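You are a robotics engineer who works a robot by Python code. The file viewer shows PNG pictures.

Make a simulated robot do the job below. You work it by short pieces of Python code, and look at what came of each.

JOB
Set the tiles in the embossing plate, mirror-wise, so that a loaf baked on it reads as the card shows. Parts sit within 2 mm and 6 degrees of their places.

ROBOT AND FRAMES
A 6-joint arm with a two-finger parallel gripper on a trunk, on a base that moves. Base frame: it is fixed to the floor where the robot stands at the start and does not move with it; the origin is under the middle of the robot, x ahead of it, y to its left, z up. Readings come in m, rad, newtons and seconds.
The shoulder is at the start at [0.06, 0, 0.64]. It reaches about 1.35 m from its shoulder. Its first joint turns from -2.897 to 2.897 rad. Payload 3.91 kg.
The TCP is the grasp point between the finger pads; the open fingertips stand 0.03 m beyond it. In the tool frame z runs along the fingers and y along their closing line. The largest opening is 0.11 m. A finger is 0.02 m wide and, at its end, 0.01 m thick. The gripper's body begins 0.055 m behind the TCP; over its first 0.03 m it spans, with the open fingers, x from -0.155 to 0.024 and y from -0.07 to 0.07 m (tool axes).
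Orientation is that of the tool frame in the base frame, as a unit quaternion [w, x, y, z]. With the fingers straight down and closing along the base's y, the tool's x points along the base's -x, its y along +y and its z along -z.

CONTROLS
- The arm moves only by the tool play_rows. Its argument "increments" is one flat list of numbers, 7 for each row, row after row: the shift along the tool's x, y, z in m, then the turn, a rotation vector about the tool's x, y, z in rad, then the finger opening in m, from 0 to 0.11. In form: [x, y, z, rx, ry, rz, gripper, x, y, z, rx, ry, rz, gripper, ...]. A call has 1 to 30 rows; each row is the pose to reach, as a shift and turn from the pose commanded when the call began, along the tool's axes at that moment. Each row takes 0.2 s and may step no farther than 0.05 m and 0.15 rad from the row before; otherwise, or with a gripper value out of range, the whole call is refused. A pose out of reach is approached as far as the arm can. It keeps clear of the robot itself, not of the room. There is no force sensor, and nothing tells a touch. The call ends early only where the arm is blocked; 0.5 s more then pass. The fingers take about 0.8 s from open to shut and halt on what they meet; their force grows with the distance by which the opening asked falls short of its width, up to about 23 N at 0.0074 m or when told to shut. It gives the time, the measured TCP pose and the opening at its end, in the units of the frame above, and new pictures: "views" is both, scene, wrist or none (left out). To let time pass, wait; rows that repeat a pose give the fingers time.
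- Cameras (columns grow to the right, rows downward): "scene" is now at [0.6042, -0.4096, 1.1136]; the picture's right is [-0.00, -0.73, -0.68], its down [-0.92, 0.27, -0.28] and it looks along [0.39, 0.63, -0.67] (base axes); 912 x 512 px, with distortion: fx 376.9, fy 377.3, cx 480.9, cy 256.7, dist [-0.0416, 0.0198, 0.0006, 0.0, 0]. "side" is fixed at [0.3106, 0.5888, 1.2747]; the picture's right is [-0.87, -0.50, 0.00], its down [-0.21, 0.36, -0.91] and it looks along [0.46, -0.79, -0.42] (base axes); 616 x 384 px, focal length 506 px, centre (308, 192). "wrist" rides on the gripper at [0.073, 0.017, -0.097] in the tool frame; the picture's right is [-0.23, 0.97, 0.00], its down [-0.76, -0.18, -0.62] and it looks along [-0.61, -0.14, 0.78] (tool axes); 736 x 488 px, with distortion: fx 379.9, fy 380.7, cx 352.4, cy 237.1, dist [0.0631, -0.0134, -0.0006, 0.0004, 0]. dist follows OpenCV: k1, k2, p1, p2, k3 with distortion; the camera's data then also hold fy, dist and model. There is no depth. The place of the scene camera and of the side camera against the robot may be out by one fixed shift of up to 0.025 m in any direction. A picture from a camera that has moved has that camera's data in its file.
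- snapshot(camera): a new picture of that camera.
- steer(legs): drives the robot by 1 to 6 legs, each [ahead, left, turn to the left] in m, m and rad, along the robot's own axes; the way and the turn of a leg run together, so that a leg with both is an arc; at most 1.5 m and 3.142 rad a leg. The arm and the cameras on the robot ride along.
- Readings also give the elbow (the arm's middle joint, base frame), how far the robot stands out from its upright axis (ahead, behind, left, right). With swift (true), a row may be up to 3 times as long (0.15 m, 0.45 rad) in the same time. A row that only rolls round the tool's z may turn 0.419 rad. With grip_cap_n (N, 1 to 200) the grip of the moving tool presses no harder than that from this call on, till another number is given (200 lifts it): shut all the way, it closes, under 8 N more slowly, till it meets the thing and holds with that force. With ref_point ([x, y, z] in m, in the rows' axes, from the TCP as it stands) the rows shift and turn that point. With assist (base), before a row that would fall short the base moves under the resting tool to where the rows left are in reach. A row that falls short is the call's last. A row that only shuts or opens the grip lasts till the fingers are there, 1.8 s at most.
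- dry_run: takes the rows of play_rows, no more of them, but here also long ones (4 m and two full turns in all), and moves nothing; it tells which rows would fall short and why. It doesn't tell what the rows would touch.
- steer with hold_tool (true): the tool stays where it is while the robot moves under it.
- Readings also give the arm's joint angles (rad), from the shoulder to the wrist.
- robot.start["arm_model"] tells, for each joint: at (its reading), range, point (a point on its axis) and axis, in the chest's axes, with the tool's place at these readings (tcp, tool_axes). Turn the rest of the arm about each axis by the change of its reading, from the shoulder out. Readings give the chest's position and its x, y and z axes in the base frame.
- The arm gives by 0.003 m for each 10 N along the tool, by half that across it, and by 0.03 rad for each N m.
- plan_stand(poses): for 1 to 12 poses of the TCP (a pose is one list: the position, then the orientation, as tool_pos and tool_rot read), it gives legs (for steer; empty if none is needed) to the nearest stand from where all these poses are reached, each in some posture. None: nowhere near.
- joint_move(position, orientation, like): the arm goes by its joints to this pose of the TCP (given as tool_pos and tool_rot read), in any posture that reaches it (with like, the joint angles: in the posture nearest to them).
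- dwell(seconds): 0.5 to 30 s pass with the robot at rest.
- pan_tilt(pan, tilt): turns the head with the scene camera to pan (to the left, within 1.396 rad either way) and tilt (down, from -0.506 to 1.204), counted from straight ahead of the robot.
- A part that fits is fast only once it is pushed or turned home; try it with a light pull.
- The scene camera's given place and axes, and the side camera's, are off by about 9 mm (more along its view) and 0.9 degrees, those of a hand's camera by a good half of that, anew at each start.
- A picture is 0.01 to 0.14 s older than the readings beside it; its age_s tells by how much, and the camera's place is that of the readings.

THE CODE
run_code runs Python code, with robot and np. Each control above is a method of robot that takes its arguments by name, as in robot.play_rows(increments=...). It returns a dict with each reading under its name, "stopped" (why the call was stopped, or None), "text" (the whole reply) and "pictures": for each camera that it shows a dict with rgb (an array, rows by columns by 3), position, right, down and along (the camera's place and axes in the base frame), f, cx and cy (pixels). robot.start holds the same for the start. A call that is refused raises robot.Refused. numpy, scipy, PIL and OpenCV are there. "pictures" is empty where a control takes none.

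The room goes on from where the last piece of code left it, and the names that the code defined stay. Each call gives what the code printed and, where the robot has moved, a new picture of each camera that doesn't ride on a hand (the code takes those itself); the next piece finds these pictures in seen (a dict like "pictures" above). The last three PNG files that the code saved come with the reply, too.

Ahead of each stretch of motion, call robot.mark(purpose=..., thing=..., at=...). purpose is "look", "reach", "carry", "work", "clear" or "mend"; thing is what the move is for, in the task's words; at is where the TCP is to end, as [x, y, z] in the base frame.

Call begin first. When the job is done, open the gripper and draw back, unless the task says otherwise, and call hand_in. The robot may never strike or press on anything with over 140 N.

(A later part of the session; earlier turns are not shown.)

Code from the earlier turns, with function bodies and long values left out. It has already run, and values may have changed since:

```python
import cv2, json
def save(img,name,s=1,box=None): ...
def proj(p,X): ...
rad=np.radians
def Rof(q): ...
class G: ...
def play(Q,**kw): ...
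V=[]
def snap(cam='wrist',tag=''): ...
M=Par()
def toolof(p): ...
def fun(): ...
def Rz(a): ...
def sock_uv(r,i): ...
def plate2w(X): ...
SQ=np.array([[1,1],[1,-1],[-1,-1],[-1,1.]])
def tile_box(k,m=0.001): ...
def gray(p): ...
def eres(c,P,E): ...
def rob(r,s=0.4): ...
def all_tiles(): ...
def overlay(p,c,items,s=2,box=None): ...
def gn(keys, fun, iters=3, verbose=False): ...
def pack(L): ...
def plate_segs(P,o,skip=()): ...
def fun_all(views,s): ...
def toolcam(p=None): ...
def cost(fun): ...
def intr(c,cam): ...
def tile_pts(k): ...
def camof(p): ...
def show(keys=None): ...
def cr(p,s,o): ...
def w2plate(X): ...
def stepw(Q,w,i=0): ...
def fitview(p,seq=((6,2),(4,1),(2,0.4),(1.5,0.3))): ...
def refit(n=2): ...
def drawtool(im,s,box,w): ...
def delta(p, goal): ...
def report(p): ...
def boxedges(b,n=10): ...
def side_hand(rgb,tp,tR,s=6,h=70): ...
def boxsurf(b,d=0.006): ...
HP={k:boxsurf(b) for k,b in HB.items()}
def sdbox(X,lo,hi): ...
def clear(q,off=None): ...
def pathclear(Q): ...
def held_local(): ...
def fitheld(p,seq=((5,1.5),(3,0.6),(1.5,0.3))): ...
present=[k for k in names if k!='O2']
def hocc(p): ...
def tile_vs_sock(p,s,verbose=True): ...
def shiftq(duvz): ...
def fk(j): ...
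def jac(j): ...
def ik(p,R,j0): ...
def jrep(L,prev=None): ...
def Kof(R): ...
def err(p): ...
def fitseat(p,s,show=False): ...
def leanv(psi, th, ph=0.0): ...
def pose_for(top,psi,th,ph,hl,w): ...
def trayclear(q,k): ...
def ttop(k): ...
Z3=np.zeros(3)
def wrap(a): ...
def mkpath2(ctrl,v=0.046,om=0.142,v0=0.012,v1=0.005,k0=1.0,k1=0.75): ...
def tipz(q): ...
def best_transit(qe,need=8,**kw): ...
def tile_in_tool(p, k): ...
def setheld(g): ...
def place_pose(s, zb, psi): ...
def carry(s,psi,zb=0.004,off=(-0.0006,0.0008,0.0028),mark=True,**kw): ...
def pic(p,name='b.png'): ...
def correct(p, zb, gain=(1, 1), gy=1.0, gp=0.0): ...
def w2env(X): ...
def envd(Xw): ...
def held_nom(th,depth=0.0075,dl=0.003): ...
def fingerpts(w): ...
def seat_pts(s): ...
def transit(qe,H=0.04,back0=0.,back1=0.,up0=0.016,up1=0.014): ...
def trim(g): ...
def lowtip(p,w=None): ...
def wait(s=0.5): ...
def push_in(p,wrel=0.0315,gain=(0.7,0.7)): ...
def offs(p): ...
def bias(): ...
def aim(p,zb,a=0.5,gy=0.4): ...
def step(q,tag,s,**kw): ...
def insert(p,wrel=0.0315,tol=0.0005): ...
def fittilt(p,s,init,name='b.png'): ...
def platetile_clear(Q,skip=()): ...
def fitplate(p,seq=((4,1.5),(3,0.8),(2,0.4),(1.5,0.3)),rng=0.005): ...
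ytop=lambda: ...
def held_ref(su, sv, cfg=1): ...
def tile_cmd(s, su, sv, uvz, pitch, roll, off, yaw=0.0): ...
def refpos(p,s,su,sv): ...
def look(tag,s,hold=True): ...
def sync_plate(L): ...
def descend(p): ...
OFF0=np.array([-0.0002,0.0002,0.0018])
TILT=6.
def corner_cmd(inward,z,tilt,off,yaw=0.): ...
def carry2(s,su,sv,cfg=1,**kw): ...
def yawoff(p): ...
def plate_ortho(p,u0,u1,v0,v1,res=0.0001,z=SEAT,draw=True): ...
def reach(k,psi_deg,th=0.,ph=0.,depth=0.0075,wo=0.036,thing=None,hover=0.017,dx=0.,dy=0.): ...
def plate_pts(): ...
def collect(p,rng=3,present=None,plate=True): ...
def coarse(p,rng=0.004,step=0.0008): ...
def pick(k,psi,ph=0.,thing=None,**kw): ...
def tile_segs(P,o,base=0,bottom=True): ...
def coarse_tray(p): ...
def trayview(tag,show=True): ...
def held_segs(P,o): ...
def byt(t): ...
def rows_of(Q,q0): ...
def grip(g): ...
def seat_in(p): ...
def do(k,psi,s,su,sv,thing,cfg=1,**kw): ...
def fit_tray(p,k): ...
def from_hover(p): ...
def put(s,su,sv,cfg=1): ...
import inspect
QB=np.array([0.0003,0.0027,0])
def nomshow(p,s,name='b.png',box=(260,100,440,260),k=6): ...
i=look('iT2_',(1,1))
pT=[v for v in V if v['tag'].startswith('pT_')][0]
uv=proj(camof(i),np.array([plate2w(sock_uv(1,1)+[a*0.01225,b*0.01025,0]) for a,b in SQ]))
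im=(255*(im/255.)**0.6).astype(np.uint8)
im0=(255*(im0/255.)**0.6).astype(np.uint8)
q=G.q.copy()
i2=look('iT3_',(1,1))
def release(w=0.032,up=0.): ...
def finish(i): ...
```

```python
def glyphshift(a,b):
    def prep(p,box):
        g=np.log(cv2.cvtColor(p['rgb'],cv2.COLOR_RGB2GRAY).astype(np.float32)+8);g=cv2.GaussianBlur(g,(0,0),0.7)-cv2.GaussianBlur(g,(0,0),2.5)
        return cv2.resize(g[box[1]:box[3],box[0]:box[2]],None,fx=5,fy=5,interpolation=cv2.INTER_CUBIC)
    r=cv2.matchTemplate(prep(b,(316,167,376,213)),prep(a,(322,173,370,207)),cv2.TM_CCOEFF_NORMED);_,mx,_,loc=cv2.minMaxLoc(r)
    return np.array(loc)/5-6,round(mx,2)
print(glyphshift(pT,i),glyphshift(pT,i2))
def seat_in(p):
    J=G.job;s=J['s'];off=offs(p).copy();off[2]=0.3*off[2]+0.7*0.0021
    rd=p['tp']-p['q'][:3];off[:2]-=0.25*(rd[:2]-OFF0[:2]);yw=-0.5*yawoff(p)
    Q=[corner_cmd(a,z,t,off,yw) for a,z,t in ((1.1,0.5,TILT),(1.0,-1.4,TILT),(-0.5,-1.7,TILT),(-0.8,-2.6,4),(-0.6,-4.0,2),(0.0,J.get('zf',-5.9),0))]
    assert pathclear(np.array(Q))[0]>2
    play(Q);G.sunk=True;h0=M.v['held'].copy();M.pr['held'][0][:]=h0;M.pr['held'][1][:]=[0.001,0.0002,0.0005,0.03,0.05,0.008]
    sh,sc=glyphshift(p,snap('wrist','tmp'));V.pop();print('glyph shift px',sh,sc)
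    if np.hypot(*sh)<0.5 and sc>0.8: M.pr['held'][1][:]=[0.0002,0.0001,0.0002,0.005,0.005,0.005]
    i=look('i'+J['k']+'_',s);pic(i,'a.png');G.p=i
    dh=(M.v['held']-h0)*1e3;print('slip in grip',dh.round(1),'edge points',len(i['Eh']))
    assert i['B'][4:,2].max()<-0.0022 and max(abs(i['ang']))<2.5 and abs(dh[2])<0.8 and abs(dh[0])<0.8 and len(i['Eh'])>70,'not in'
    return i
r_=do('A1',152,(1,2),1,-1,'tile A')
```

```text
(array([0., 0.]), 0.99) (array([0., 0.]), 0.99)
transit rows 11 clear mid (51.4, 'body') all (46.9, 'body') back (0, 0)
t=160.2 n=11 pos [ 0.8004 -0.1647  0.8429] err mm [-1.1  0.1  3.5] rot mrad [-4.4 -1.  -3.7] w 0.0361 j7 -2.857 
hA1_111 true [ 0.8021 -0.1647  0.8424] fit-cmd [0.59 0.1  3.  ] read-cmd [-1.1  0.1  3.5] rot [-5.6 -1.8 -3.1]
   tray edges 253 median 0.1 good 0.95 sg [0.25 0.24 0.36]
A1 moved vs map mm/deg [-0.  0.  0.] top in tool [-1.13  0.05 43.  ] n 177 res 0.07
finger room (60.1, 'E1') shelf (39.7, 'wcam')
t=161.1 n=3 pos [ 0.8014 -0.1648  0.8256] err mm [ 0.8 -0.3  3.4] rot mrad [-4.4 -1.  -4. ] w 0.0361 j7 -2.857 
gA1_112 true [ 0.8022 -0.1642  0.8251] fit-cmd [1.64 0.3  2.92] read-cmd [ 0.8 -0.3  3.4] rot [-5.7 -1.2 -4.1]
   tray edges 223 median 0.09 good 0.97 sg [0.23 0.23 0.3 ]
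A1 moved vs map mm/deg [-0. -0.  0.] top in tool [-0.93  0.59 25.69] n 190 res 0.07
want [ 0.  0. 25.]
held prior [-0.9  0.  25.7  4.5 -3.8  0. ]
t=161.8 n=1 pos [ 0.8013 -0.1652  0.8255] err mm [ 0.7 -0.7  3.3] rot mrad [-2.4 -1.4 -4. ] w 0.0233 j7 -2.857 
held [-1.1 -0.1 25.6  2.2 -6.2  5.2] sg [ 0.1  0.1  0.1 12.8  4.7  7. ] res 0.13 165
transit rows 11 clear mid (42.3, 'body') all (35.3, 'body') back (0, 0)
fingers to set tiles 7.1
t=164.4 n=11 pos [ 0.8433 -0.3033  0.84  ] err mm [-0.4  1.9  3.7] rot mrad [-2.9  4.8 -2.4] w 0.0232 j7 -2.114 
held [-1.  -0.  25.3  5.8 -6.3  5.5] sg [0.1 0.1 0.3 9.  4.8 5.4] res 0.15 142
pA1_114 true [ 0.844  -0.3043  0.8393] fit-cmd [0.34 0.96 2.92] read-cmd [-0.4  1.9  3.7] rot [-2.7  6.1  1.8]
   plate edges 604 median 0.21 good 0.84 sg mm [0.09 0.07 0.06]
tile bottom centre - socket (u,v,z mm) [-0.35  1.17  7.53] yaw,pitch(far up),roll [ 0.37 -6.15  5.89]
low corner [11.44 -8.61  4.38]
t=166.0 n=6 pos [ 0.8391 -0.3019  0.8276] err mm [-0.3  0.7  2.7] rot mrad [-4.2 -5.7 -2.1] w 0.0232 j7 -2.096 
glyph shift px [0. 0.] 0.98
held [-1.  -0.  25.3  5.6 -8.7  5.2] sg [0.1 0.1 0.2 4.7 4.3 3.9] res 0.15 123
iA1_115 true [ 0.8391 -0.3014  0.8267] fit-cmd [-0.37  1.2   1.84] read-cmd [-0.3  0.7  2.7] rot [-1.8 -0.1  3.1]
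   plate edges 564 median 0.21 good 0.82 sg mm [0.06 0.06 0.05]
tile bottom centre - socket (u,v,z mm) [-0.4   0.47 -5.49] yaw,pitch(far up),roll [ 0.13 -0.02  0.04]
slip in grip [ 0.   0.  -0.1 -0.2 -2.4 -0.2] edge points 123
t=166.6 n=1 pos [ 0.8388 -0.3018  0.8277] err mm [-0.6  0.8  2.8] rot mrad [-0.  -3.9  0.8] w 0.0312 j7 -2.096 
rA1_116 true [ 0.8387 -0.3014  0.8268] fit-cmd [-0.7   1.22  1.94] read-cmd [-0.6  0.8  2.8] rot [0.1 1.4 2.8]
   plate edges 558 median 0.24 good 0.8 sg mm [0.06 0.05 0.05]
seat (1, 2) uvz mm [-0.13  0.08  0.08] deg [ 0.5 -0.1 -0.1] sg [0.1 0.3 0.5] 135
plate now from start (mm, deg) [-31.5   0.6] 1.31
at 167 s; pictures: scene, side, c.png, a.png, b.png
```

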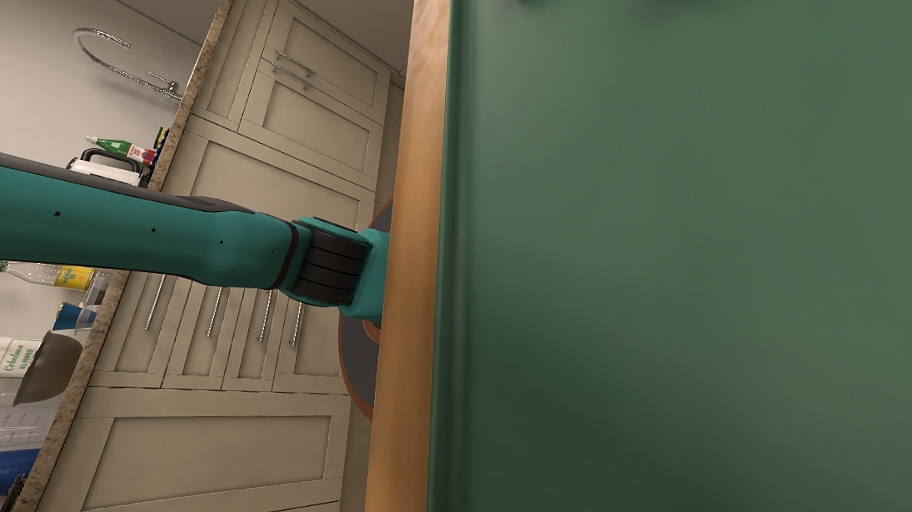

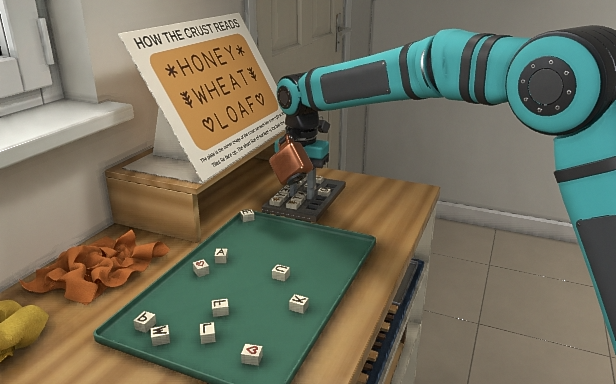

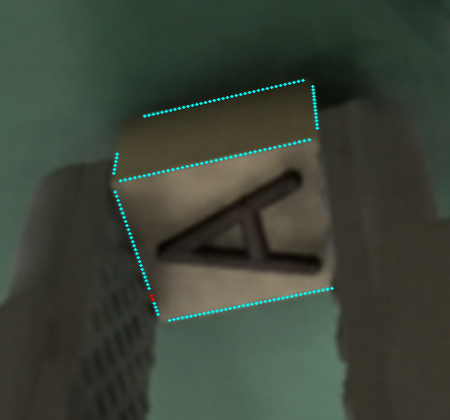

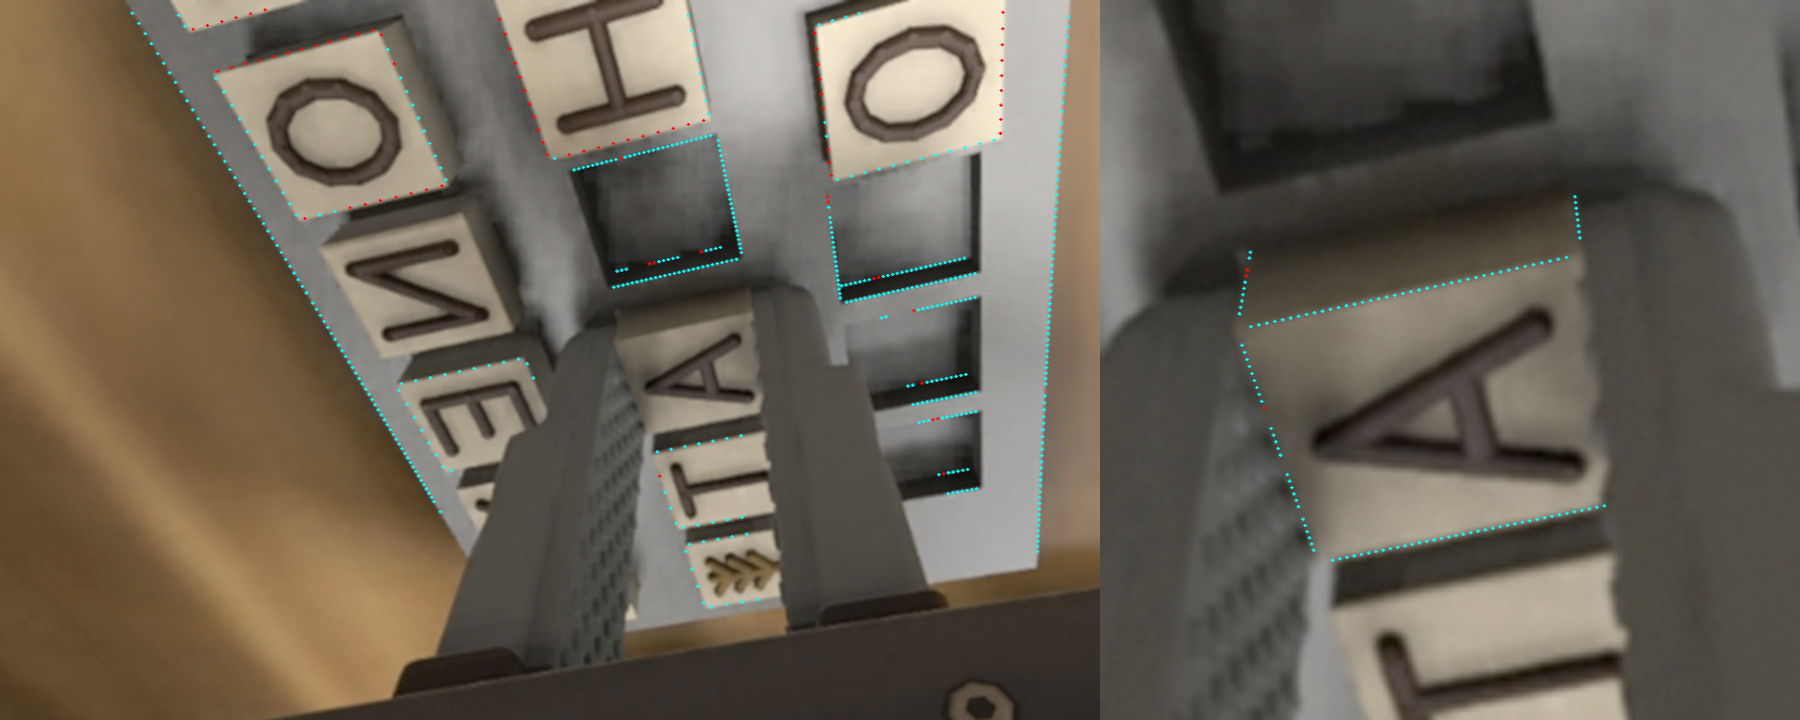

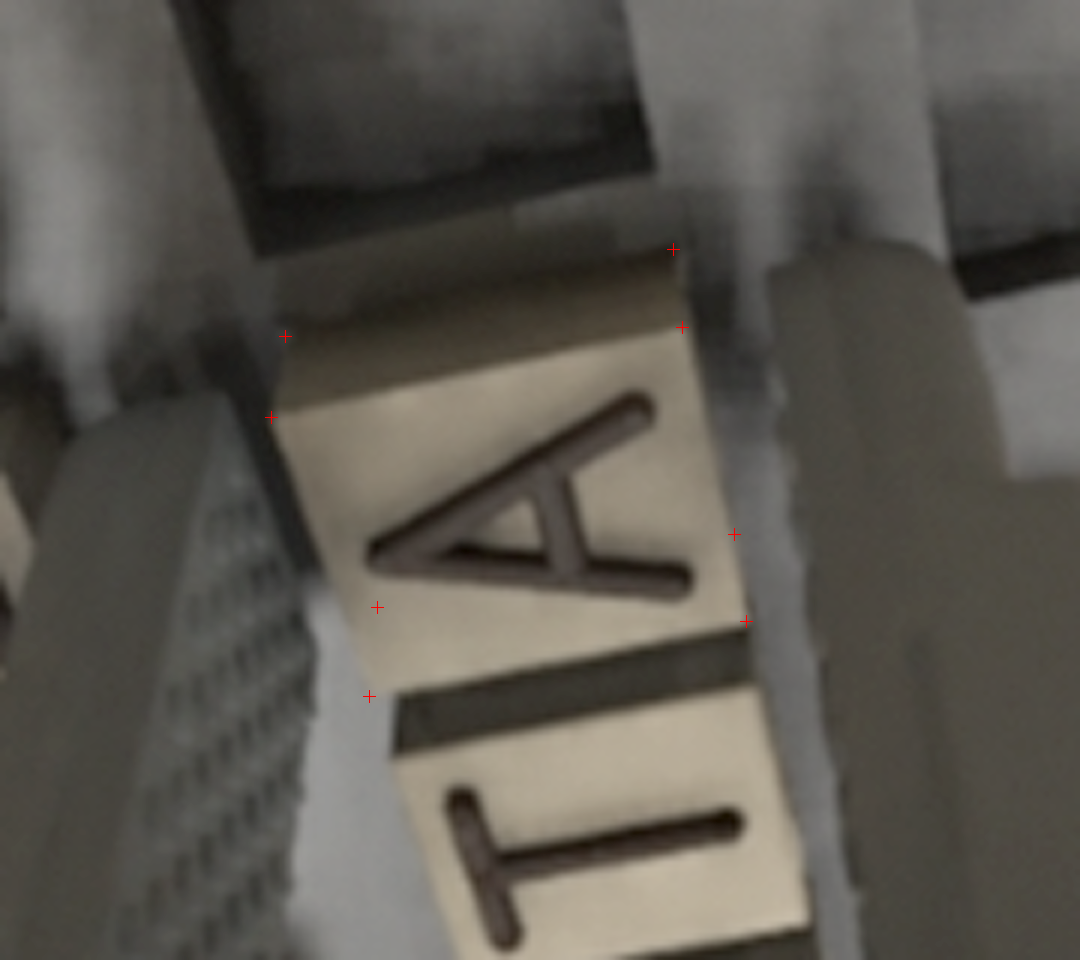

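```python
src=inspect.getsource(look).replace("p['res']<0.25","p['res']<0.34");exec(src)
hA=[v for v in V if v['tag'].startswith('hA1_')][0];gA=[v for v in V if v['tag'].startswith('gA1_')][0]
save((255*(cv2.resize(hA['rgb'],None,fx=1.8,fy=1.8,interpolation=cv2.INTER_CUBIC)/255.)**0.6).astype(np.uint8),'a.png')
print({k:(len(P),P.min(0).round(3),P.max(0).round(3)) for k,P in HP.items()})
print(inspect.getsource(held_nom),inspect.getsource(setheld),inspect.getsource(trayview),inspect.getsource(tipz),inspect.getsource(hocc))
print(w2env(ttop('E1')))
psi=M.v['tE1'][2]+np.pi/2
for ph in (0,10,15,20,25,30):
    for th in (0,5,10):
        q=pose_for(ttop('E1'),psi,rad(th),rad(ph),held_nom(0,0.0075,0.003),0.036)
        R=Rof(q);print(ph,th,{k:round(float(envd(q[:3]+P@R.T).min())*1e3,1) for k,P in HP.items()},'lowest',{k:round(float((q[:3]+P@R.T)[:,2].min()),3) for k,P in HP.items()})
```

```text
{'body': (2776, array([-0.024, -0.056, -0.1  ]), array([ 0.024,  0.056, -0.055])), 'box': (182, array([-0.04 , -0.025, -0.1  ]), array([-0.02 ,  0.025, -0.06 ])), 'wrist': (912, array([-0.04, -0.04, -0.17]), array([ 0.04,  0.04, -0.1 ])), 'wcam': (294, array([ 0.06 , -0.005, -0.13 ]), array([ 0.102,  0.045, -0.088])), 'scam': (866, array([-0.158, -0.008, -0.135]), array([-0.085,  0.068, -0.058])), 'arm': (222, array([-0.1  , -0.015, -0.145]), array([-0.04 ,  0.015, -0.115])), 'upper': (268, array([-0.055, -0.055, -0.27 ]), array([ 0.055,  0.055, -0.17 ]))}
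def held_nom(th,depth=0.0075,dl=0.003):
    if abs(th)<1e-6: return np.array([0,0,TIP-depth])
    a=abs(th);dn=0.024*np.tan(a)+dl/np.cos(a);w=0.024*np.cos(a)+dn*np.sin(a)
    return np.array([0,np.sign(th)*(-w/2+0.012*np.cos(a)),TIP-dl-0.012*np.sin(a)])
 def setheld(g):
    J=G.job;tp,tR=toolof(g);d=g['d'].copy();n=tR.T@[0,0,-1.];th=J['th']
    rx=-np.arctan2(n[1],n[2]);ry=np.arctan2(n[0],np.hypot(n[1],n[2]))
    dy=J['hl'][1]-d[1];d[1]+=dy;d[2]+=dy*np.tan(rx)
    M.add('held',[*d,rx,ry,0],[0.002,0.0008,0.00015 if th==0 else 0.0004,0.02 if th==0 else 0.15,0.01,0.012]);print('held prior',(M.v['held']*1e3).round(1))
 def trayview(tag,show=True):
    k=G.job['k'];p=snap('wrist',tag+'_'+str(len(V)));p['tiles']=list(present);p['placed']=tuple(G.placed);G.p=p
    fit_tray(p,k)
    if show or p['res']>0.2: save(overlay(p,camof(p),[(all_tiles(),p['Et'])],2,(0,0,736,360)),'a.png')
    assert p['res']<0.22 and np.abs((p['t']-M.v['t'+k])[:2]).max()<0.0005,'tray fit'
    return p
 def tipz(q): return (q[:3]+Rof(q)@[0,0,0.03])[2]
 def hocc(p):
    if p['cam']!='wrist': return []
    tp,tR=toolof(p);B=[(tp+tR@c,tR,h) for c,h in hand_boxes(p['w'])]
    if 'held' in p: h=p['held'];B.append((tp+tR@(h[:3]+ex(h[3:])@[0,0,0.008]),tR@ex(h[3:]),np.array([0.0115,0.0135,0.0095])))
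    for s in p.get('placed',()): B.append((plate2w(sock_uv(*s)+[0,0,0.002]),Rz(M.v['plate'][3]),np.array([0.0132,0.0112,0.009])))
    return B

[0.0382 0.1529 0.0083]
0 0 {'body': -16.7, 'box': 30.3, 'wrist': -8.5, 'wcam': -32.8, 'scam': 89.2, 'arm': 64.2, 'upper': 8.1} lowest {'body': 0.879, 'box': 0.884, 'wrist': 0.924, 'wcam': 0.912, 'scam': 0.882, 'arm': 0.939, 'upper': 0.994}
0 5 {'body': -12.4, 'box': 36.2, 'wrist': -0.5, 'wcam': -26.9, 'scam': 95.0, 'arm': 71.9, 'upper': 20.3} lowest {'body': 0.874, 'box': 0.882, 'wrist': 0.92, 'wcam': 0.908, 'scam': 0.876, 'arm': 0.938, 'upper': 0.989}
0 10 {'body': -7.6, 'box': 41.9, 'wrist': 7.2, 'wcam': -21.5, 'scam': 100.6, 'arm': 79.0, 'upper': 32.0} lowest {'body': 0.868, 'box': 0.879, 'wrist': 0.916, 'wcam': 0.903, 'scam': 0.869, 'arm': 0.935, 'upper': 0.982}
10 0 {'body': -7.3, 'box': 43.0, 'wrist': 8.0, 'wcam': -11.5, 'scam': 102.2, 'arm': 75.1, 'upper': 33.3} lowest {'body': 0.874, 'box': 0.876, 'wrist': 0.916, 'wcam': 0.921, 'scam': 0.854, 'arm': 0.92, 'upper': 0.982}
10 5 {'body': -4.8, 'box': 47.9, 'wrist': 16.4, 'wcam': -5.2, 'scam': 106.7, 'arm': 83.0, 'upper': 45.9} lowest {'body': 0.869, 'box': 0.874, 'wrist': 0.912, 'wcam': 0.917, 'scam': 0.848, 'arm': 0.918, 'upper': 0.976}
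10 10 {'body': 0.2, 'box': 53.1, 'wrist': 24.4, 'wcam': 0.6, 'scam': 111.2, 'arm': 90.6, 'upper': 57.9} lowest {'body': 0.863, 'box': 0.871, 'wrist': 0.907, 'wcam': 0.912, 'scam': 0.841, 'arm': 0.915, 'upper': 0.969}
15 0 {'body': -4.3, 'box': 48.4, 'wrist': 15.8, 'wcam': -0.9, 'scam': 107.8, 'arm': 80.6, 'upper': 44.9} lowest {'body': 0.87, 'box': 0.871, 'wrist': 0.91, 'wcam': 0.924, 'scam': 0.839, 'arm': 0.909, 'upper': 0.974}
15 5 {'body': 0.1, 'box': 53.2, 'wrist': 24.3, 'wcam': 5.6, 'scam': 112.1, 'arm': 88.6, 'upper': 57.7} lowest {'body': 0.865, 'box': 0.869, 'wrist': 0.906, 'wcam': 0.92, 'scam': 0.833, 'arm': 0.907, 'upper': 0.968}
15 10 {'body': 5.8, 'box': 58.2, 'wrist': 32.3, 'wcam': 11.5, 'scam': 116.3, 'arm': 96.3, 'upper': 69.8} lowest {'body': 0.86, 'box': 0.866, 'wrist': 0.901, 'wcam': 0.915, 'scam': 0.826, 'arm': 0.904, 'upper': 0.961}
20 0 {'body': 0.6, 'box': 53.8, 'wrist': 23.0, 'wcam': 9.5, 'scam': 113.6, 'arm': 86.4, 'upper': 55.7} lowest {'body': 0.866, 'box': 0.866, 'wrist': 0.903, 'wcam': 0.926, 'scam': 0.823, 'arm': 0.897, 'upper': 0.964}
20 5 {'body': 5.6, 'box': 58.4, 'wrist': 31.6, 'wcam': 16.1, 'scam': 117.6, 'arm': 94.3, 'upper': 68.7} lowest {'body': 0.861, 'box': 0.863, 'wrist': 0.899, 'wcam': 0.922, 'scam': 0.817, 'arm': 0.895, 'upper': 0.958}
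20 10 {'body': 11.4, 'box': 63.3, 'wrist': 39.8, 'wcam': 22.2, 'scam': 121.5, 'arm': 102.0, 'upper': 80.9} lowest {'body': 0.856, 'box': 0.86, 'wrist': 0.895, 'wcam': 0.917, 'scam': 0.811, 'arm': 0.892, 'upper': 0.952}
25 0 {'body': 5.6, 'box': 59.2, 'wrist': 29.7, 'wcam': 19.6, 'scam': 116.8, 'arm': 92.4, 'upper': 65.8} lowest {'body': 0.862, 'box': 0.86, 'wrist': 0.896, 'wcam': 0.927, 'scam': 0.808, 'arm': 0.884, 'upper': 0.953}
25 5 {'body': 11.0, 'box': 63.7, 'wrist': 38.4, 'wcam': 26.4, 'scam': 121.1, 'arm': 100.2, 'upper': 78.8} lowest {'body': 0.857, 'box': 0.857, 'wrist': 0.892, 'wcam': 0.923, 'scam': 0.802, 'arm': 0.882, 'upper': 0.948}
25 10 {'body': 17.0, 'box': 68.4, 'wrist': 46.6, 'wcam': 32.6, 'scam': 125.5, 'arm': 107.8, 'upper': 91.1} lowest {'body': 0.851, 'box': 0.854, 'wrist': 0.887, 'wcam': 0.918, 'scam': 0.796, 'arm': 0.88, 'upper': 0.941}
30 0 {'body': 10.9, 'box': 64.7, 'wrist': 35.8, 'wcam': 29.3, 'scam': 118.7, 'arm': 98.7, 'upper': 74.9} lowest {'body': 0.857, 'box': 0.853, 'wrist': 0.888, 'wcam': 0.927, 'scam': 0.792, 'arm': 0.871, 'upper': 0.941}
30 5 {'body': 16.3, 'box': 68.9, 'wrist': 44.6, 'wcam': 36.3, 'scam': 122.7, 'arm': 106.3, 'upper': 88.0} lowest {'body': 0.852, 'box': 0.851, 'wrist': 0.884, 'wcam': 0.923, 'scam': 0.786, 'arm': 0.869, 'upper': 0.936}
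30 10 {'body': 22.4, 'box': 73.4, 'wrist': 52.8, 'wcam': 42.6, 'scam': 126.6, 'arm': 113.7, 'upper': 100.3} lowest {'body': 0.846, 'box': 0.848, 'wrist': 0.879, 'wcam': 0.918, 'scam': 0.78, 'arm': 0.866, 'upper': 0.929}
at 167 s; pictures: a.png
```

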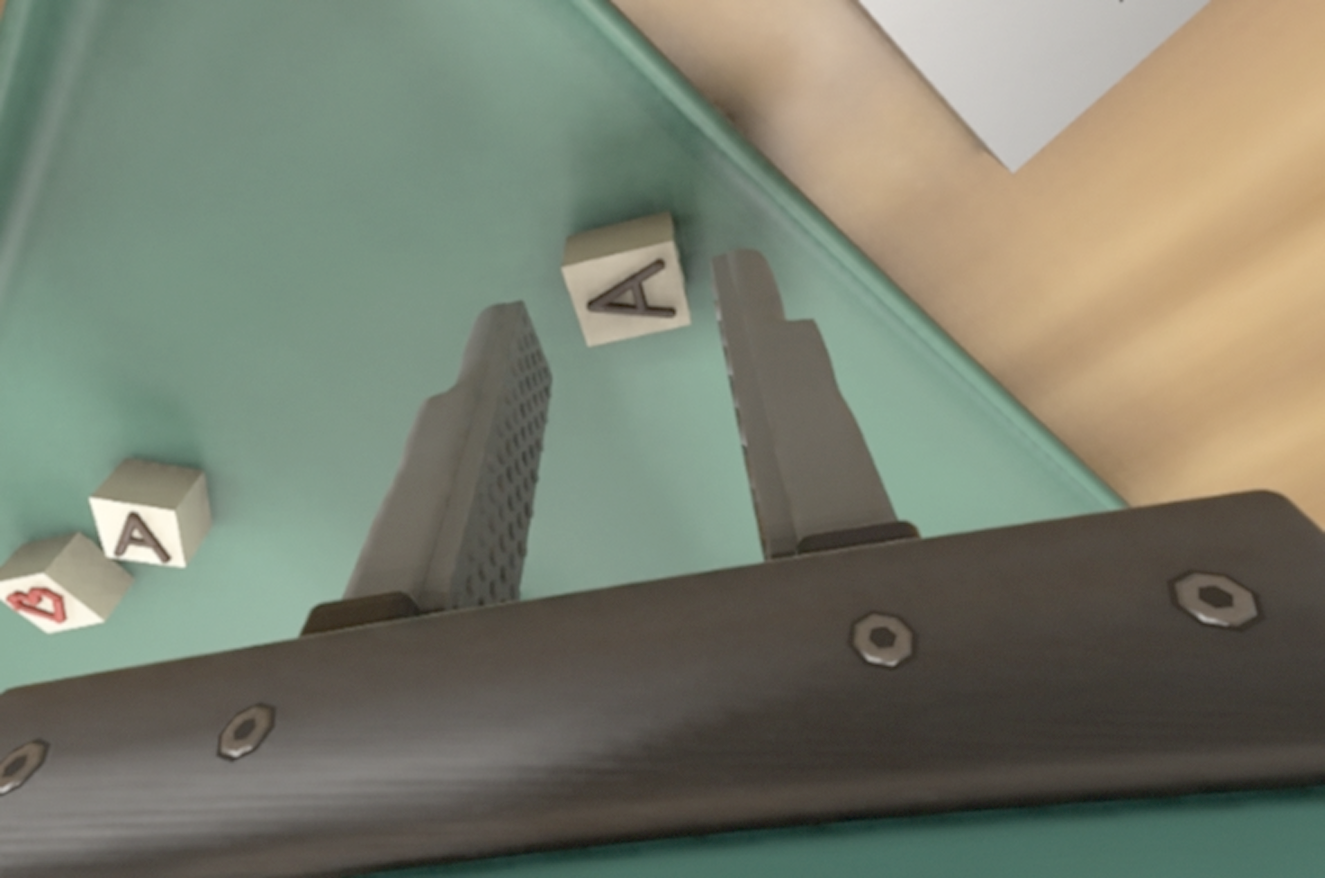

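```python
X=np.array([[0.8927,-0.1665,0.7994],[0.875,-0.19,0.79],[0.915,-0.15,0.79]])
cands=[]
for n,v in enumerate(V):
    try: c=camof(v)
    except Exception as e: continue
    d=(X-c['position'])@c['along'] if 'along' in c else np.ones(3)
    uv=proj(c,X);h,w=v['rgb'].shape[:2]
    if np.all(d>0.02) and np.all((uv[:,0]>0)&(uv[:,0]<w)&(uv[:,1]>0)&(uv[:,1]<h)):
        cands.append(n);print(n,v['tag'],v['cam'],np.round(c['position'],3),uv.round(0).tolist())
print(list(c.keys()))
```

```text
[511.0, 174.0], [530.0, 181.0], [505.0, 169.0]]
1 start wrist [ 0.378 -0.465  1.153] [[648.0, 317.0], [627.0, 306.0], [653.0, 320.0]]
2 way1 wrist [ 0.618 -0.272  1.046] [[493.0, 291.0], [467.0, 272.0], [505.0, 299.0]]
3 way1 scene [ 0.826 -0.192  1.015] [[759.0, 259.0], [832.0, 294.0], [721.0, 230.0]]
4 way2 wrist [ 0.669 -0.212  0.987] [[310.0, 317.0], [286.0, 285.0], [323.0, 329.0]]
6 hO2 wrist [ 0.693 -0.179  0.943] [[236.0, 331.0], [206.0, 289.0], [256.0, 344.0]]
8 hO2b wrist [ 0.693 -0.18   0.943] [[236.0, 331.0], [207.0, 290.0], [257.0, 345.0]]
9 gO2 wrist [ 0.695 -0.181  0.911] [[225.0, 378.0], [191.0, 333.0], [249.0, 388.0]]
10 cO2 wrist [ 0.695 -0.181  0.912] [[226.0, 377.0], [192.0, 333.0], [250.0, 388.0]]
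11 pO2 wrist [ 0.829 -0.411  0.929] [[295.0, 407.0], [317.0, 373.0], [270.0, 408.0]]
12 pO212 wrist [ 0.829 -0.411  0.921] [[294.0, 418.0], [316.0, 383.0], [269.0, 418.0]]
13 again13 wrist [ 0.829 -0.411  0.921] [[294.0, 418.0], [316.0, 383.0], [269.0, 418.0]]
14 pO214 wrist [ 0.828 -0.411  0.92 ] [[291.0, 419.0], [313.0, 384.0], [266.0, 419.0]]
15 pO215 wrist [ 0.828 -0.411  0.916] [[291.0, 427.0], [314.0, 391.0], [266.0, 426.0]]
16 rO216 wrist [ 0.828 -0.41   0.915] [[290.0, 428.0], [313.0, 393.0], [265.0, 428.0]]
21 pH2_21 wrist [ 0.878 -0.443  0.916] [[428.0, 426.0], [457.0, 402.0], [399.0, 415.0]]
22 pH2_22 wrist [ 0.878 -0.443  0.914] [[421.0, 426.0], [450.0, 403.0], [392.0, 415.0]]
23 pH2_23 wrist [ 0.878 -0.443  0.911] [[419.0, 431.0], [449.0, 408.0], [391.0, 420.0]]
24 rH2_24 wrist [ 0.877 -0.444  0.912] [[419.0, 430.0], [448.0, 407.0], [390.0, 419.0]]
29 pst2_29 wrist [ 0.86  -0.319  0.919] [[383.0, 304.0], [420.0, 262.0], [349.0, 305.0]]
30 pst2_30 wrist [ 0.86  -0.319  0.919] [[383.0, 304.0], [421.0, 262.0], [349.0, 305.0]]
31 pst2_31 wrist [ 0.861 -0.317  0.919] [[382.0, 302.0], [421.0, 259.0], [348.0, 303.0]]
32 pst2_32 wrist [ 0.86  -0.319  0.916] [[379.0, 308.0], [417.0, 266.0], [345.0, 308.0]]
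33 pst2_33 wrist [ 0.86  -0.319  0.917] [[379.0, 308.0], [417.0, 266.0], [345.0, 308.0]]
34 pst2_34 wrist [ 0.861 -0.319  0.916] [[381.0, 308.0], [420.0, 266.0], [347.0, 308.0]]
35 pst2_35 wrist [ 0.861 -0.319  0.916] [[381.0, 308.0], [420.0, 266.0], [347.0, 308.0]]
36 ist2_36 wrist [ 0.861 -0.319  0.914] [[380.0, 313.0], [419.0, 270.0], [346.0, 312.0]]
37 rst2_37 wrist [ 0.861 -0.32   0.913] [[381.0, 315.0], [419.0, 272.0], [347.0, 315.0]]
38 hY_38 wrist [0.716 0.124 0.924] [[141.0, 341.0], [114.0, 319.0], [181.0, 347.0]]
39 gY_39 wrist [0.716 0.127 0.907] [[123.0, 361.0], [96.0, 337.0], [165.0, 366.0]]
40 gY_40 wrist [0.717 0.128 0.908] [[124.0, 359.0], [97.0, 335.0], [166.0, 364.0]]
41 cY wrist [0.716 0.126 0.91 ] [[127.0, 357.0], [100.0, 333.0], [168.0, 362.0]]
42 pY_42 wrist [ 0.863 -0.343  0.92 ] [[392.0, 332.0], [427.0, 294.0], [360.0, 330.0]]
43 pY_43 wrist [ 0.863 -0.342  0.921] [[391.0, 330.0], [427.0, 293.0], [359.0, 328.0]]
44 pY_44 wrist [ 0.863 -0.344  0.919] [[389.0, 334.0], [425.0, 297.0], [357.0, 331.0]]
45 pY_45 wrist [ 0.864 -0.343  0.917] [[393.0, 336.0], [429.0, 298.0], [360.0, 333.0]]
46 pY_46 wrist [ 0.863 -0.343  0.918] [[391.0, 334.0], [426.0, 297.0], [358.0, 332.0]]
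47 iY_47 wrist [ 0.864 -0.344  0.913] [[389.0, 343.0], [425.0, 306.0], [356.0, 340.0]]
48 rY_48 wrist [ 0.866 -0.344  0.912] [[389.0, 344.0], [425.0, 306.0], [355.0, 340.0]]
49 tY_49 wrist [ 0.866 -0.344  0.913] [[390.0, 344.0], [426.0, 307.0], [356.0, 341.0]]
50 dr_50 wrist [ 0.862 -0.394  0.918] [[340.0, 406.0], [365.0, 369.0], [310.0, 407.0]]
51 dr2 wrist [ 0.84  -0.395  0.914] [[305.0, 415.0], [329.0, 378.0], [277.0, 415.0]]
52 hY2 wrist [ 0.83  -0.346  0.924] [[339.0, 316.0], [369.0, 281.0], [314.0, 314.0]]
53 gY2_53 wrist [ 0.833 -0.346  0.912] [[338.0, 333.0], [369.0, 298.0], [312.0, 330.0]]
54 cY2_54 wrist [ 0.833 -0.346  0.912] [[338.0, 333.0], [369.0, 298.0], [312.0, 330.0]]
55 mY_55 wrist [ 0.851 -0.343  0.922] [[339.0, 337.0], [369.0, 296.0], [309.0, 338.0]]
56 mY_56 wrist [ 0.869 -0.34   0.921] [[338.0, 349.0], [368.0, 304.0], [304.0, 354.0]]
57 rY_57 wrist [ 0.869 -0.34   0.921] [[339.0, 349.0], [368.0, 304.0], [305.0, 354.0]]
61 pE2_61 wrist [ 0.861 -0.381  0.917] [[349.0, 338.0], [375.0, 304.0], [320.0, 337.0]]
62 iE2_62 wrist [ 0.871 -0.366  0.917] [[346.0, 381.0], [373.0, 340.0], [313.0, 384.0]]
63 rE2_63 wrist [ 0.872 -0.364  0.917] [[346.0, 380.0], [374.0, 338.0], [312.0, 383.0]]
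67 pN_67 wrist [ 0.861 -0.378  0.934] [[358.0, 412.0], [387.0, 374.0], [328.0, 412.0]]
68 iN_68 wrist [ 0.875 -0.392  0.92 ] [[357.0, 407.0], [383.0, 369.0], [325.0, 408.0]]
69 rN_69 wrist [ 0.874 -0.392  0.92 ] [[354.0, 406.0], [380.0, 368.0], [323.0, 407.0]]
73 pO1_73 wrist [ 0.867 -0.429  0.92 ] [[360.0, 375.0], [384.0, 347.0], [334.0, 372.0]]
74 iO1_74 wrist [ 0.877 -0.413  0.92 ] [[360.0, 422.0], [385.0, 386.0], [329.0, 421.0]]
75 rO1_75 wrist [ 0.878 -0.413  0.919] [[361.0, 422.0], [386.0, 387.0], [330.0, 421.0]]
76 hst1_76 wrist [ 0.574 -0.06   0.934] [[376.0, 455.0], [342.0, 438.0], [403.0, 450.0]]
77 gst1_77 wrist [ 0.573 -0.059  0.917] [[377.0, 479.0], [341.0, 461.0], [404.0, 473.0]]
78 gst1_78 wrist [ 0.574 -0.059  0.914] [[377.0, 483.0], [340.0, 465.0], [405.0, 477.0]]
79 cst1 wrist [ 0.574 -0.06   0.913] [[378.0, 486.0], [342.0, 468.0], [406.0, 479.0]]
80 pst1_80 wrist [ 0.876 -0.477  0.918] [[378.0, 400.0], [400.0, 376.0], [353.0, 396.0]]
81 ist1_81 wrist [ 0.886 -0.464  0.916] [[377.0, 457.0], [400.0, 427.0], [349.0, 454.0]]
82 rst1_82 wrist [ 0.886 -0.464  0.915] [[377.0, 457.0], [400.0, 426.0], [348.0, 454.0]]
83 chk_83 wrist [ 0.885 -0.465  0.915] [[378.0, 458.0], [400.0, 427.0], [349.0, 455.0]]
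84 hwh1_84 wrist [ 0.627 -0.058  0.931] [[410.0, 427.0], [369.0, 412.0], [441.0, 421.0]]
85 gwh1_85 wrist [ 0.627 -0.06   0.915] [[415.0, 450.0], [372.0, 434.0], [447.0, 443.0]]
86 cwh1 wrist [ 0.628 -0.06   0.917] [[415.0, 450.0], [372.0, 433.0], [447.0, 443.0]]
88 iwh1_88 wrist [ 0.844 -0.47   0.919] [[326.0, 462.0], [346.0, 432.0], [301.0, 459.0]]
89 rwh1_89 wrist [ 0.844 -0.47   0.917] [[325.0, 466.0], [346.0, 436.0], [300.0, 463.0]]
90 hH1_90 wrist [0.639 0.043 0.932] [[172.0, 439.0], [135.0, 420.0], [210.0, 436.0]]
91 gH1_91 wrist [0.637 0.04  0.917] [[168.0, 464.0], [130.0, 443.0], [208.0, 459.0]]
92 cH1 wrist [0.637 0.039 0.917] [[170.0, 458.0], [131.0, 438.0], [210.0, 453.0]]
93 pH1_93 wrist [ 0.855 -0.433  0.923] [[304.0, 396.0], [324.0, 363.0], [278.0, 399.0]]
94 iH1_94 wrist [ 0.84  -0.42   0.918] [[304.0, 430.0], [326.0, 396.0], [277.0, 429.0]]
95 rH1_95 wrist [ 0.841 -0.42   0.918] [[301.0, 430.0], [324.0, 395.0], [274.0, 429.0]]
96 hwh2_96 wrist [ 0.599 -0.153  0.932] [[264.0, 429.0], [234.0, 402.0], [286.0, 432.0]]
97 gwh2_97 wrist [ 0.599 -0.157  0.915] [[264.0, 454.0], [233.0, 425.0], [288.0, 455.0]]
98 cwh2 wrist [ 0.6   -0.158  0.916] [[266.0, 454.0], [234.0, 425.0], [289.0, 454.0]]
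103 hT_103 wrist [0.631 0.057 0.932] [[483.0, 456.0], [444.0, 449.0], [515.0, 443.0]]
104 gT_104 wrist [0.633 0.056 0.916] [[489.0, 480.0], [447.0, 471.0], [522.0, 465.0]]
105 cT wrist [0.632 0.055 0.914] [[490.0, 478.0], [448.0, 469.0], [523.0, 463.0]]
106 pT_106 wrist [ 0.844 -0.353  0.923] [[262.0, 349.0], [286.0, 305.0], [232.0, 357.0]]
107 iT_107 wrist [ 0.828 -0.343  0.922] [[257.0, 364.0], [284.0, 320.0], [229.0, 369.0]]
108 iT2_108 wrist [ 0.828 -0.343  0.922] [[257.0, 364.0], [284.0, 320.0], [229.0, 369.0]]
109 iT3_109 wrist [ 0.828 -0.343  0.919] [[256.0, 369.0], [283.0, 325.0], [227.0, 374.0]]
110 rT_110 wrist [ 0.827 -0.342  0.918] [[253.0, 370.0], [281.0, 325.0], [225.0, 375.0]]
114 pA1_114 wrist [ 0.848 -0.381  0.925] [[278.0, 364.0], [300.0, 324.0], [250.0, 369.0]]
115 iA1_115 wrist [ 0.833 -0.371  0.918] [[274.0, 392.0], [300.0, 352.0], [246.0, 394.0]]
116 rA1_116 wrist [ 0.833 -0.371  0.918] [[274.0, 392.0], [299.0, 351.0], [246.0, 394.0]]
['position', 'right', 'down', 'along', 'f', 'cx', 'cy', 'fy', 'dist', 'model', 'age_s', 'rgb', 'tp', 'tR', 'q', 'cam', 'tag', 'w', 'j', 'tiles', 'placed', 'g', 'Et', 'Ep', 'res', 'seat']
at 167 s; pictures: none, as the robot has not moved
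```

```python
def ortho(p,x0,x1,y0,y1,z,res=0.0003):
    c=camof(p);Xg,Yg=np.meshgrid(np.arange(x1,x0,-res),np.arange(y1,y0,-res),indexing='ij')
    P=np.c_[Xg.ravel(),Yg.ravel(),np.full(Xg.size,z)];uv=proj(c,P).astype(np.float32)
    bad=((P-c['position'])@c['along'])/np.linalg.norm(P-c['position'],axis=1)<0.5;uv[bad]=-10
    im=cv2.remap(p['rgb'],uv[:,0].reshape(Xg.shape),uv[:,1].reshape(Xg.shape),cv2.INTER_CUBIC);im=(255*(im/255.)**0.65).astype(np.uint8)
    for y in np.arange(np.ceil(y0*100),y1*100)/100: cv2.line(im,(int((y1-y)/res),0),(int((y1-y)/res),12),(255,0,0),1);cv2.putText(im,'%d'%round(y*100),(int((y1-y)/res)-12,24),0,0.35,(255,0,0),1)
    for x in np.arange(np.ceil(x0*100),x1*100)/100: cv2.line(im,(0,int((x1-x)/res)),(12,int((x1-x)/res)),(255,0,0),1);cv2.putText(im,'%d'%round(x*100),(14,int((x1-x)/res)+4),0,0.35,(255,0,0),1)
    return im
ims=[ortho(V[n],0.76,0.95,-0.24,-0.13,0.79) for n in (4,6,99,111,38)]
save(np.hstack(ims),'a.png')
ims=[ortho(V[n],0.76,0.95,-0.24,-0.13,0.79) for n in (3,34,57,106,101)]
save(np.hstack(ims),'b.png')
for n in (4,6,99,111,38,3,34,57,106,101): print(n,V[n]['tag'],camof(V[n])['position'].round(3))
```

```text
4 way2 [ 0.669 -0.212  0.987]
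6 hO2 [ 0.693 -0.179  0.943]
99 pwh2_99 [ 0.852 -0.189  0.933]
111 hA1_111 [ 0.853 -0.213  0.934]
38 hY_38 [0.716 0.124 0.924]
3 way1 [ 0.826 -0.192  1.015]
34 pst2_34 [ 0.861 -0.319  0.916]
57 rY_57 [ 0.869 -0.34   0.921]
106 pT_106 [ 0.844 -0.353  0.923]
101 rwh2_101 [ 0.837 -0.177  0.916]
at 167 s; pictures: a.png, b.png
```

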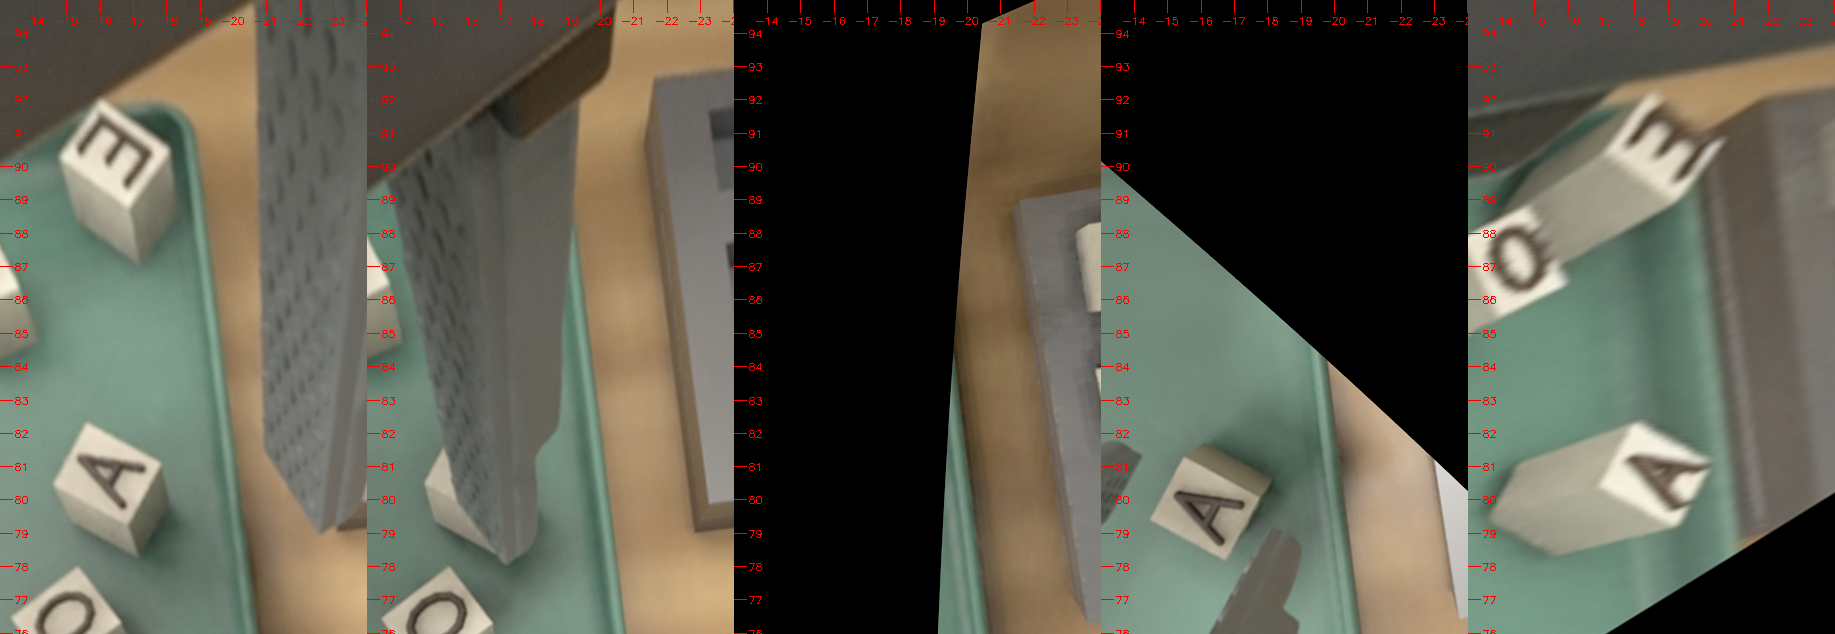

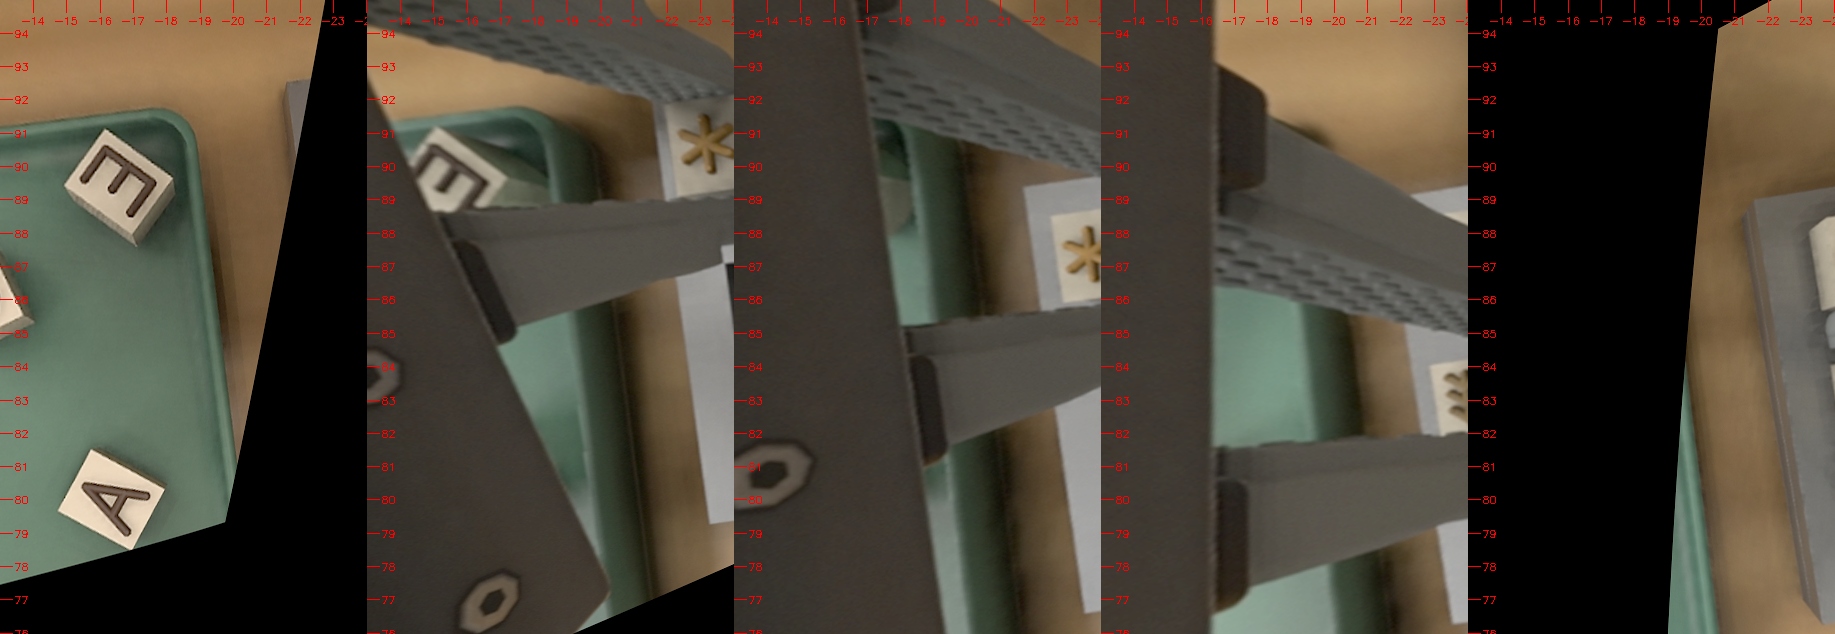

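```python
def rimd(X):
    a=rad(7.1);n1=np.array([-np.sin(a),np.cos(a)]);n2=np.array([np.cos(a),np.sin(a)])
    d1=(X[:,:2]-[0.82,-0.1978])@n1;d2=(X[:,:2]-[0.9135,-0.17])@n2
    f=lambda d:np.hypot(d,np.maximum(X[:,2]-0.7912,0))-0.003
    return f(d1).min(),f(d2).min()
def floorclear(q):
    R=Rof(q);X=np.vstack([q[:3]+P@R.T for P in HP.values()]);out=[(round((X[:,2].min()-0.783)*1e3,1),'floor'),(round(rimd(X)[0]*1e3,1),'rim')]
    for o in present:
        c,Rr,h=tile_box(o,0.002);out.append((round(float(sdbox((X-c)@Rr,-h,h).min())*1e3,1),o))
    return min(out)
psi=M.v['tE1'][2]+np.pi/2
for ph in (24,26,28):
  for d in (0.004,0.005):
    for dx in (0,0.0015):
        hl=held_nom(0,d,0.003);hl[0]+=dx
        q=pose_for(ttop('E1'),psi,0,rad(ph),hl,0.032);F=q[:3]+fingerpts(0.032)@Rof(q).T
        print(ph,d,dx,'shelf',clear(q,Z3),'hover',clear(q,np.array([0,0,0.015])),'rim',(np.array(rimd(F))*1e3).round(1),'low',F[:,2].min().round(4),floorclear(q))
hl=held_nom(0,0.0045,0.003);hl[0]+=0.001
q=pose_for(ttop('E1'),psi,0,rad(27),hl,0.032);qe=q.copy();qe[2]+=0.015
Q=best_transit(qe,need=12);print(Q.round(3));print([floorclear(a) for a in Q])
dr=robot.dry_run(increments=rows_of(np.vstack([Q,q]),G.q));print(dr['text'])
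```

```text
24 0.004 0 shelf (5.2, 'body') hover (3.2, 'body') rim [1.9 1.5] low 0.7917 (np.float64(31.1), 'floor')
24 0.004 0.0015 shelf (6.1, 'body') hover (4.2, 'body') rim [1.9 1.5] low 0.791 (np.float64(30.5), 'floor')
24 0.005 0 shelf (4.9, 'body') hover (3.0, 'body') rim [1.  0.6] low 0.7907 (np.float64(30.2), 'floor')
24 0.005 0.0015 shelf (5.9, 'body') hover (4.1, 'body') rim [1.  0.6] low 0.7901 (np.float64(29.6), 'floor')
26 0.004 0 shelf (7.3, 'body') hover (5.3, 'body') rim [1.8 1.5] low 0.7914 (np.float64(24.9), 'floor')
26 0.004 0.0015 shelf (8.3, 'body') hover (6.4, 'body') rim [1.8 1.5] low 0.7907 (np.float64(24.2), 'floor')
26 0.005 0 shelf (7.0, 'body') hover (5.2, 'body') rim [0.9 0.5] low 0.7905 (np.float64(24.0), 'floor')
26 0.005 0.0015 shelf (8.0, 'body') hover (6.3, 'body') rim [0.9 0.5] low 0.7898 (np.float64(23.3), 'floor')
28 0.004 0 shelf (9.5, 'body') hover (7.6, 'body') rim [1.7 1.4] low 0.7912 (np.float64(18.6), 'floor')
28 0.004 0.0015 shelf (10.5, 'body') hover (8.6, 'body') rim [1.8 1.4] low 0.7905 (np.float64(17.9), 'floor')
28 0.005 0 shelf (9.2, 'body') hover (7.4, 'body') rim [0.9 0.5] low 0.7903 (np.float64(17.7), 'floor')
28 0.005 0.0015 shelf (10.2, 'body') hover (8.5, 'body') rim [0.9 0.5] low 0.7896 (np.float64(17.0), 'floor')
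transit rows 10 clear mid (25.6, 'body') all (7.1, 'body') back (0, 0)
[[ 0.84  -0.303  0.845  1.731 -0.007  0.005  0.031]
 [ 0.844 -0.287  0.865  1.817 -0.036 -0.037  0.031]
 [ 0.851 -0.265  0.867  1.938 -0.078 -0.097  0.031]
 [ 0.857 -0.242  0.868  2.059 -0.12  -0.157  0.031]
 [ 0.864 -0.22   0.867  2.18  -0.161 -0.217  0.032]
 [ 0.87  -0.198  0.867  2.301 -0.203 -0.276  0.032]
 [ 0.877 -0.176  0.865  2.422 -0.244 -0.336  0.032]
 [ 0.881 -0.16   0.861  2.51  -0.274 -0.379  0.032]
 [ 0.882 -0.159  0.846  2.515 -0.276 -0.382  0.032]
 [ 0.882 -0.159  0.839  2.515 -0.276 -0.382  0.032]]
[(np.float64(108.5), 'rim'), (np.float64(122.4), 'rim'), (np.float64(116.8), 'rim'), (np.float64(108.1), 'floor'), (np.float64(94.7), 'floor'), (np.float64(81.5), 'floor'), (63.8, 'U'), (49.5, 'U'), (37.9, 'U'), (33.6, 'U')]
every row is in reach
at 167 s; pictures: scene, side
```

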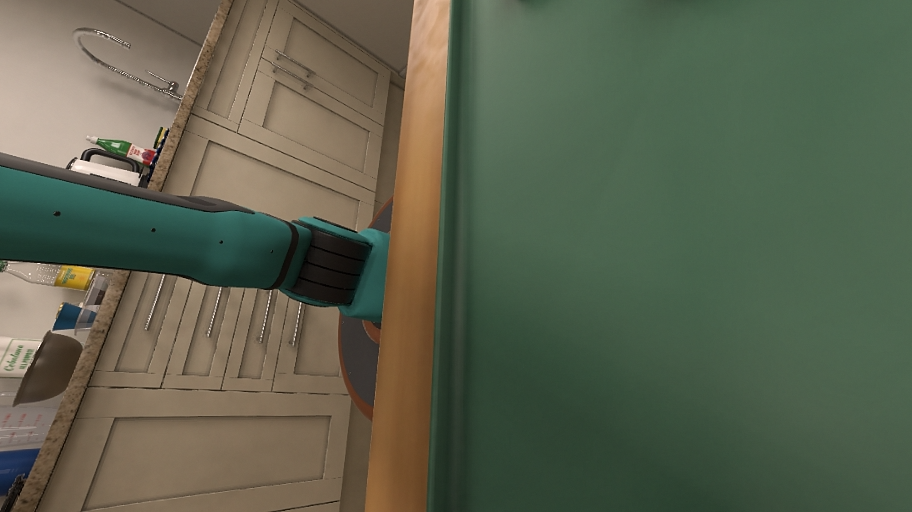

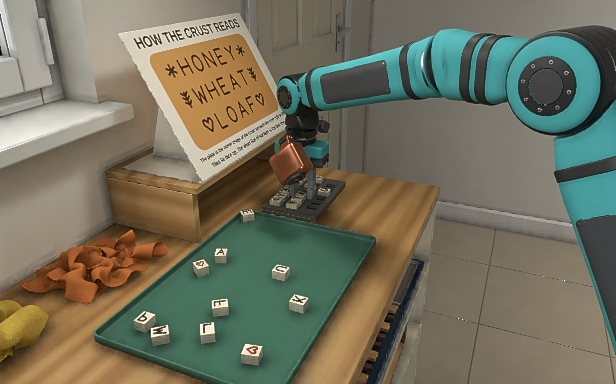

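```python
print(proj(toolcam(),np.array([[0.024,0.056,-0.055],[0.024,-0.056,-0.055],[0.024,0.07,-0.055]])).round(0))
G.sunk=False
p=reach('E1',144,0.,rad(27),depth=0.004,wo=0.032,thing='tile E',hover=0.014,dx=0.001)
tp,tR=toolof(p);print('shelf now',min((round(float(envd(tp+P@tR.T).min())*1000,1),k) for k,P in HP.items()))
```

```text
[[733. 268.]
 [-21. 386.]
 [875. 247.]]
transit rows 10 clear mid (25.5, 'body') all (7.2, 'body') back (0, 0)
t=169.1 n=10 pos [ 0.881  -0.159   0.8383] err mm [-0.8 -0.3  2. ] rot mrad [-2.9  0.6 -5.9] w 0.0312 j7 -2.471 
hE1_117 true [ 0.8821 -0.1583  0.8374] fit-cmd [0.23 0.37 1.04] read-cmd [-0.8 -0.3  2. ] rot [-2.8  0.6 -5.7]
   tray edges 86 median 0.12 good 0.87 sg [0.24 0.25 0.55]
E1 moved vs map mm/deg [-0.  -0.  -0.1] top in tool [-5.32  0.24 39.93] n 146 res 0.11
shelf now (7.0, 'body')
at 169 s; pictures: scene, side, a.png
```

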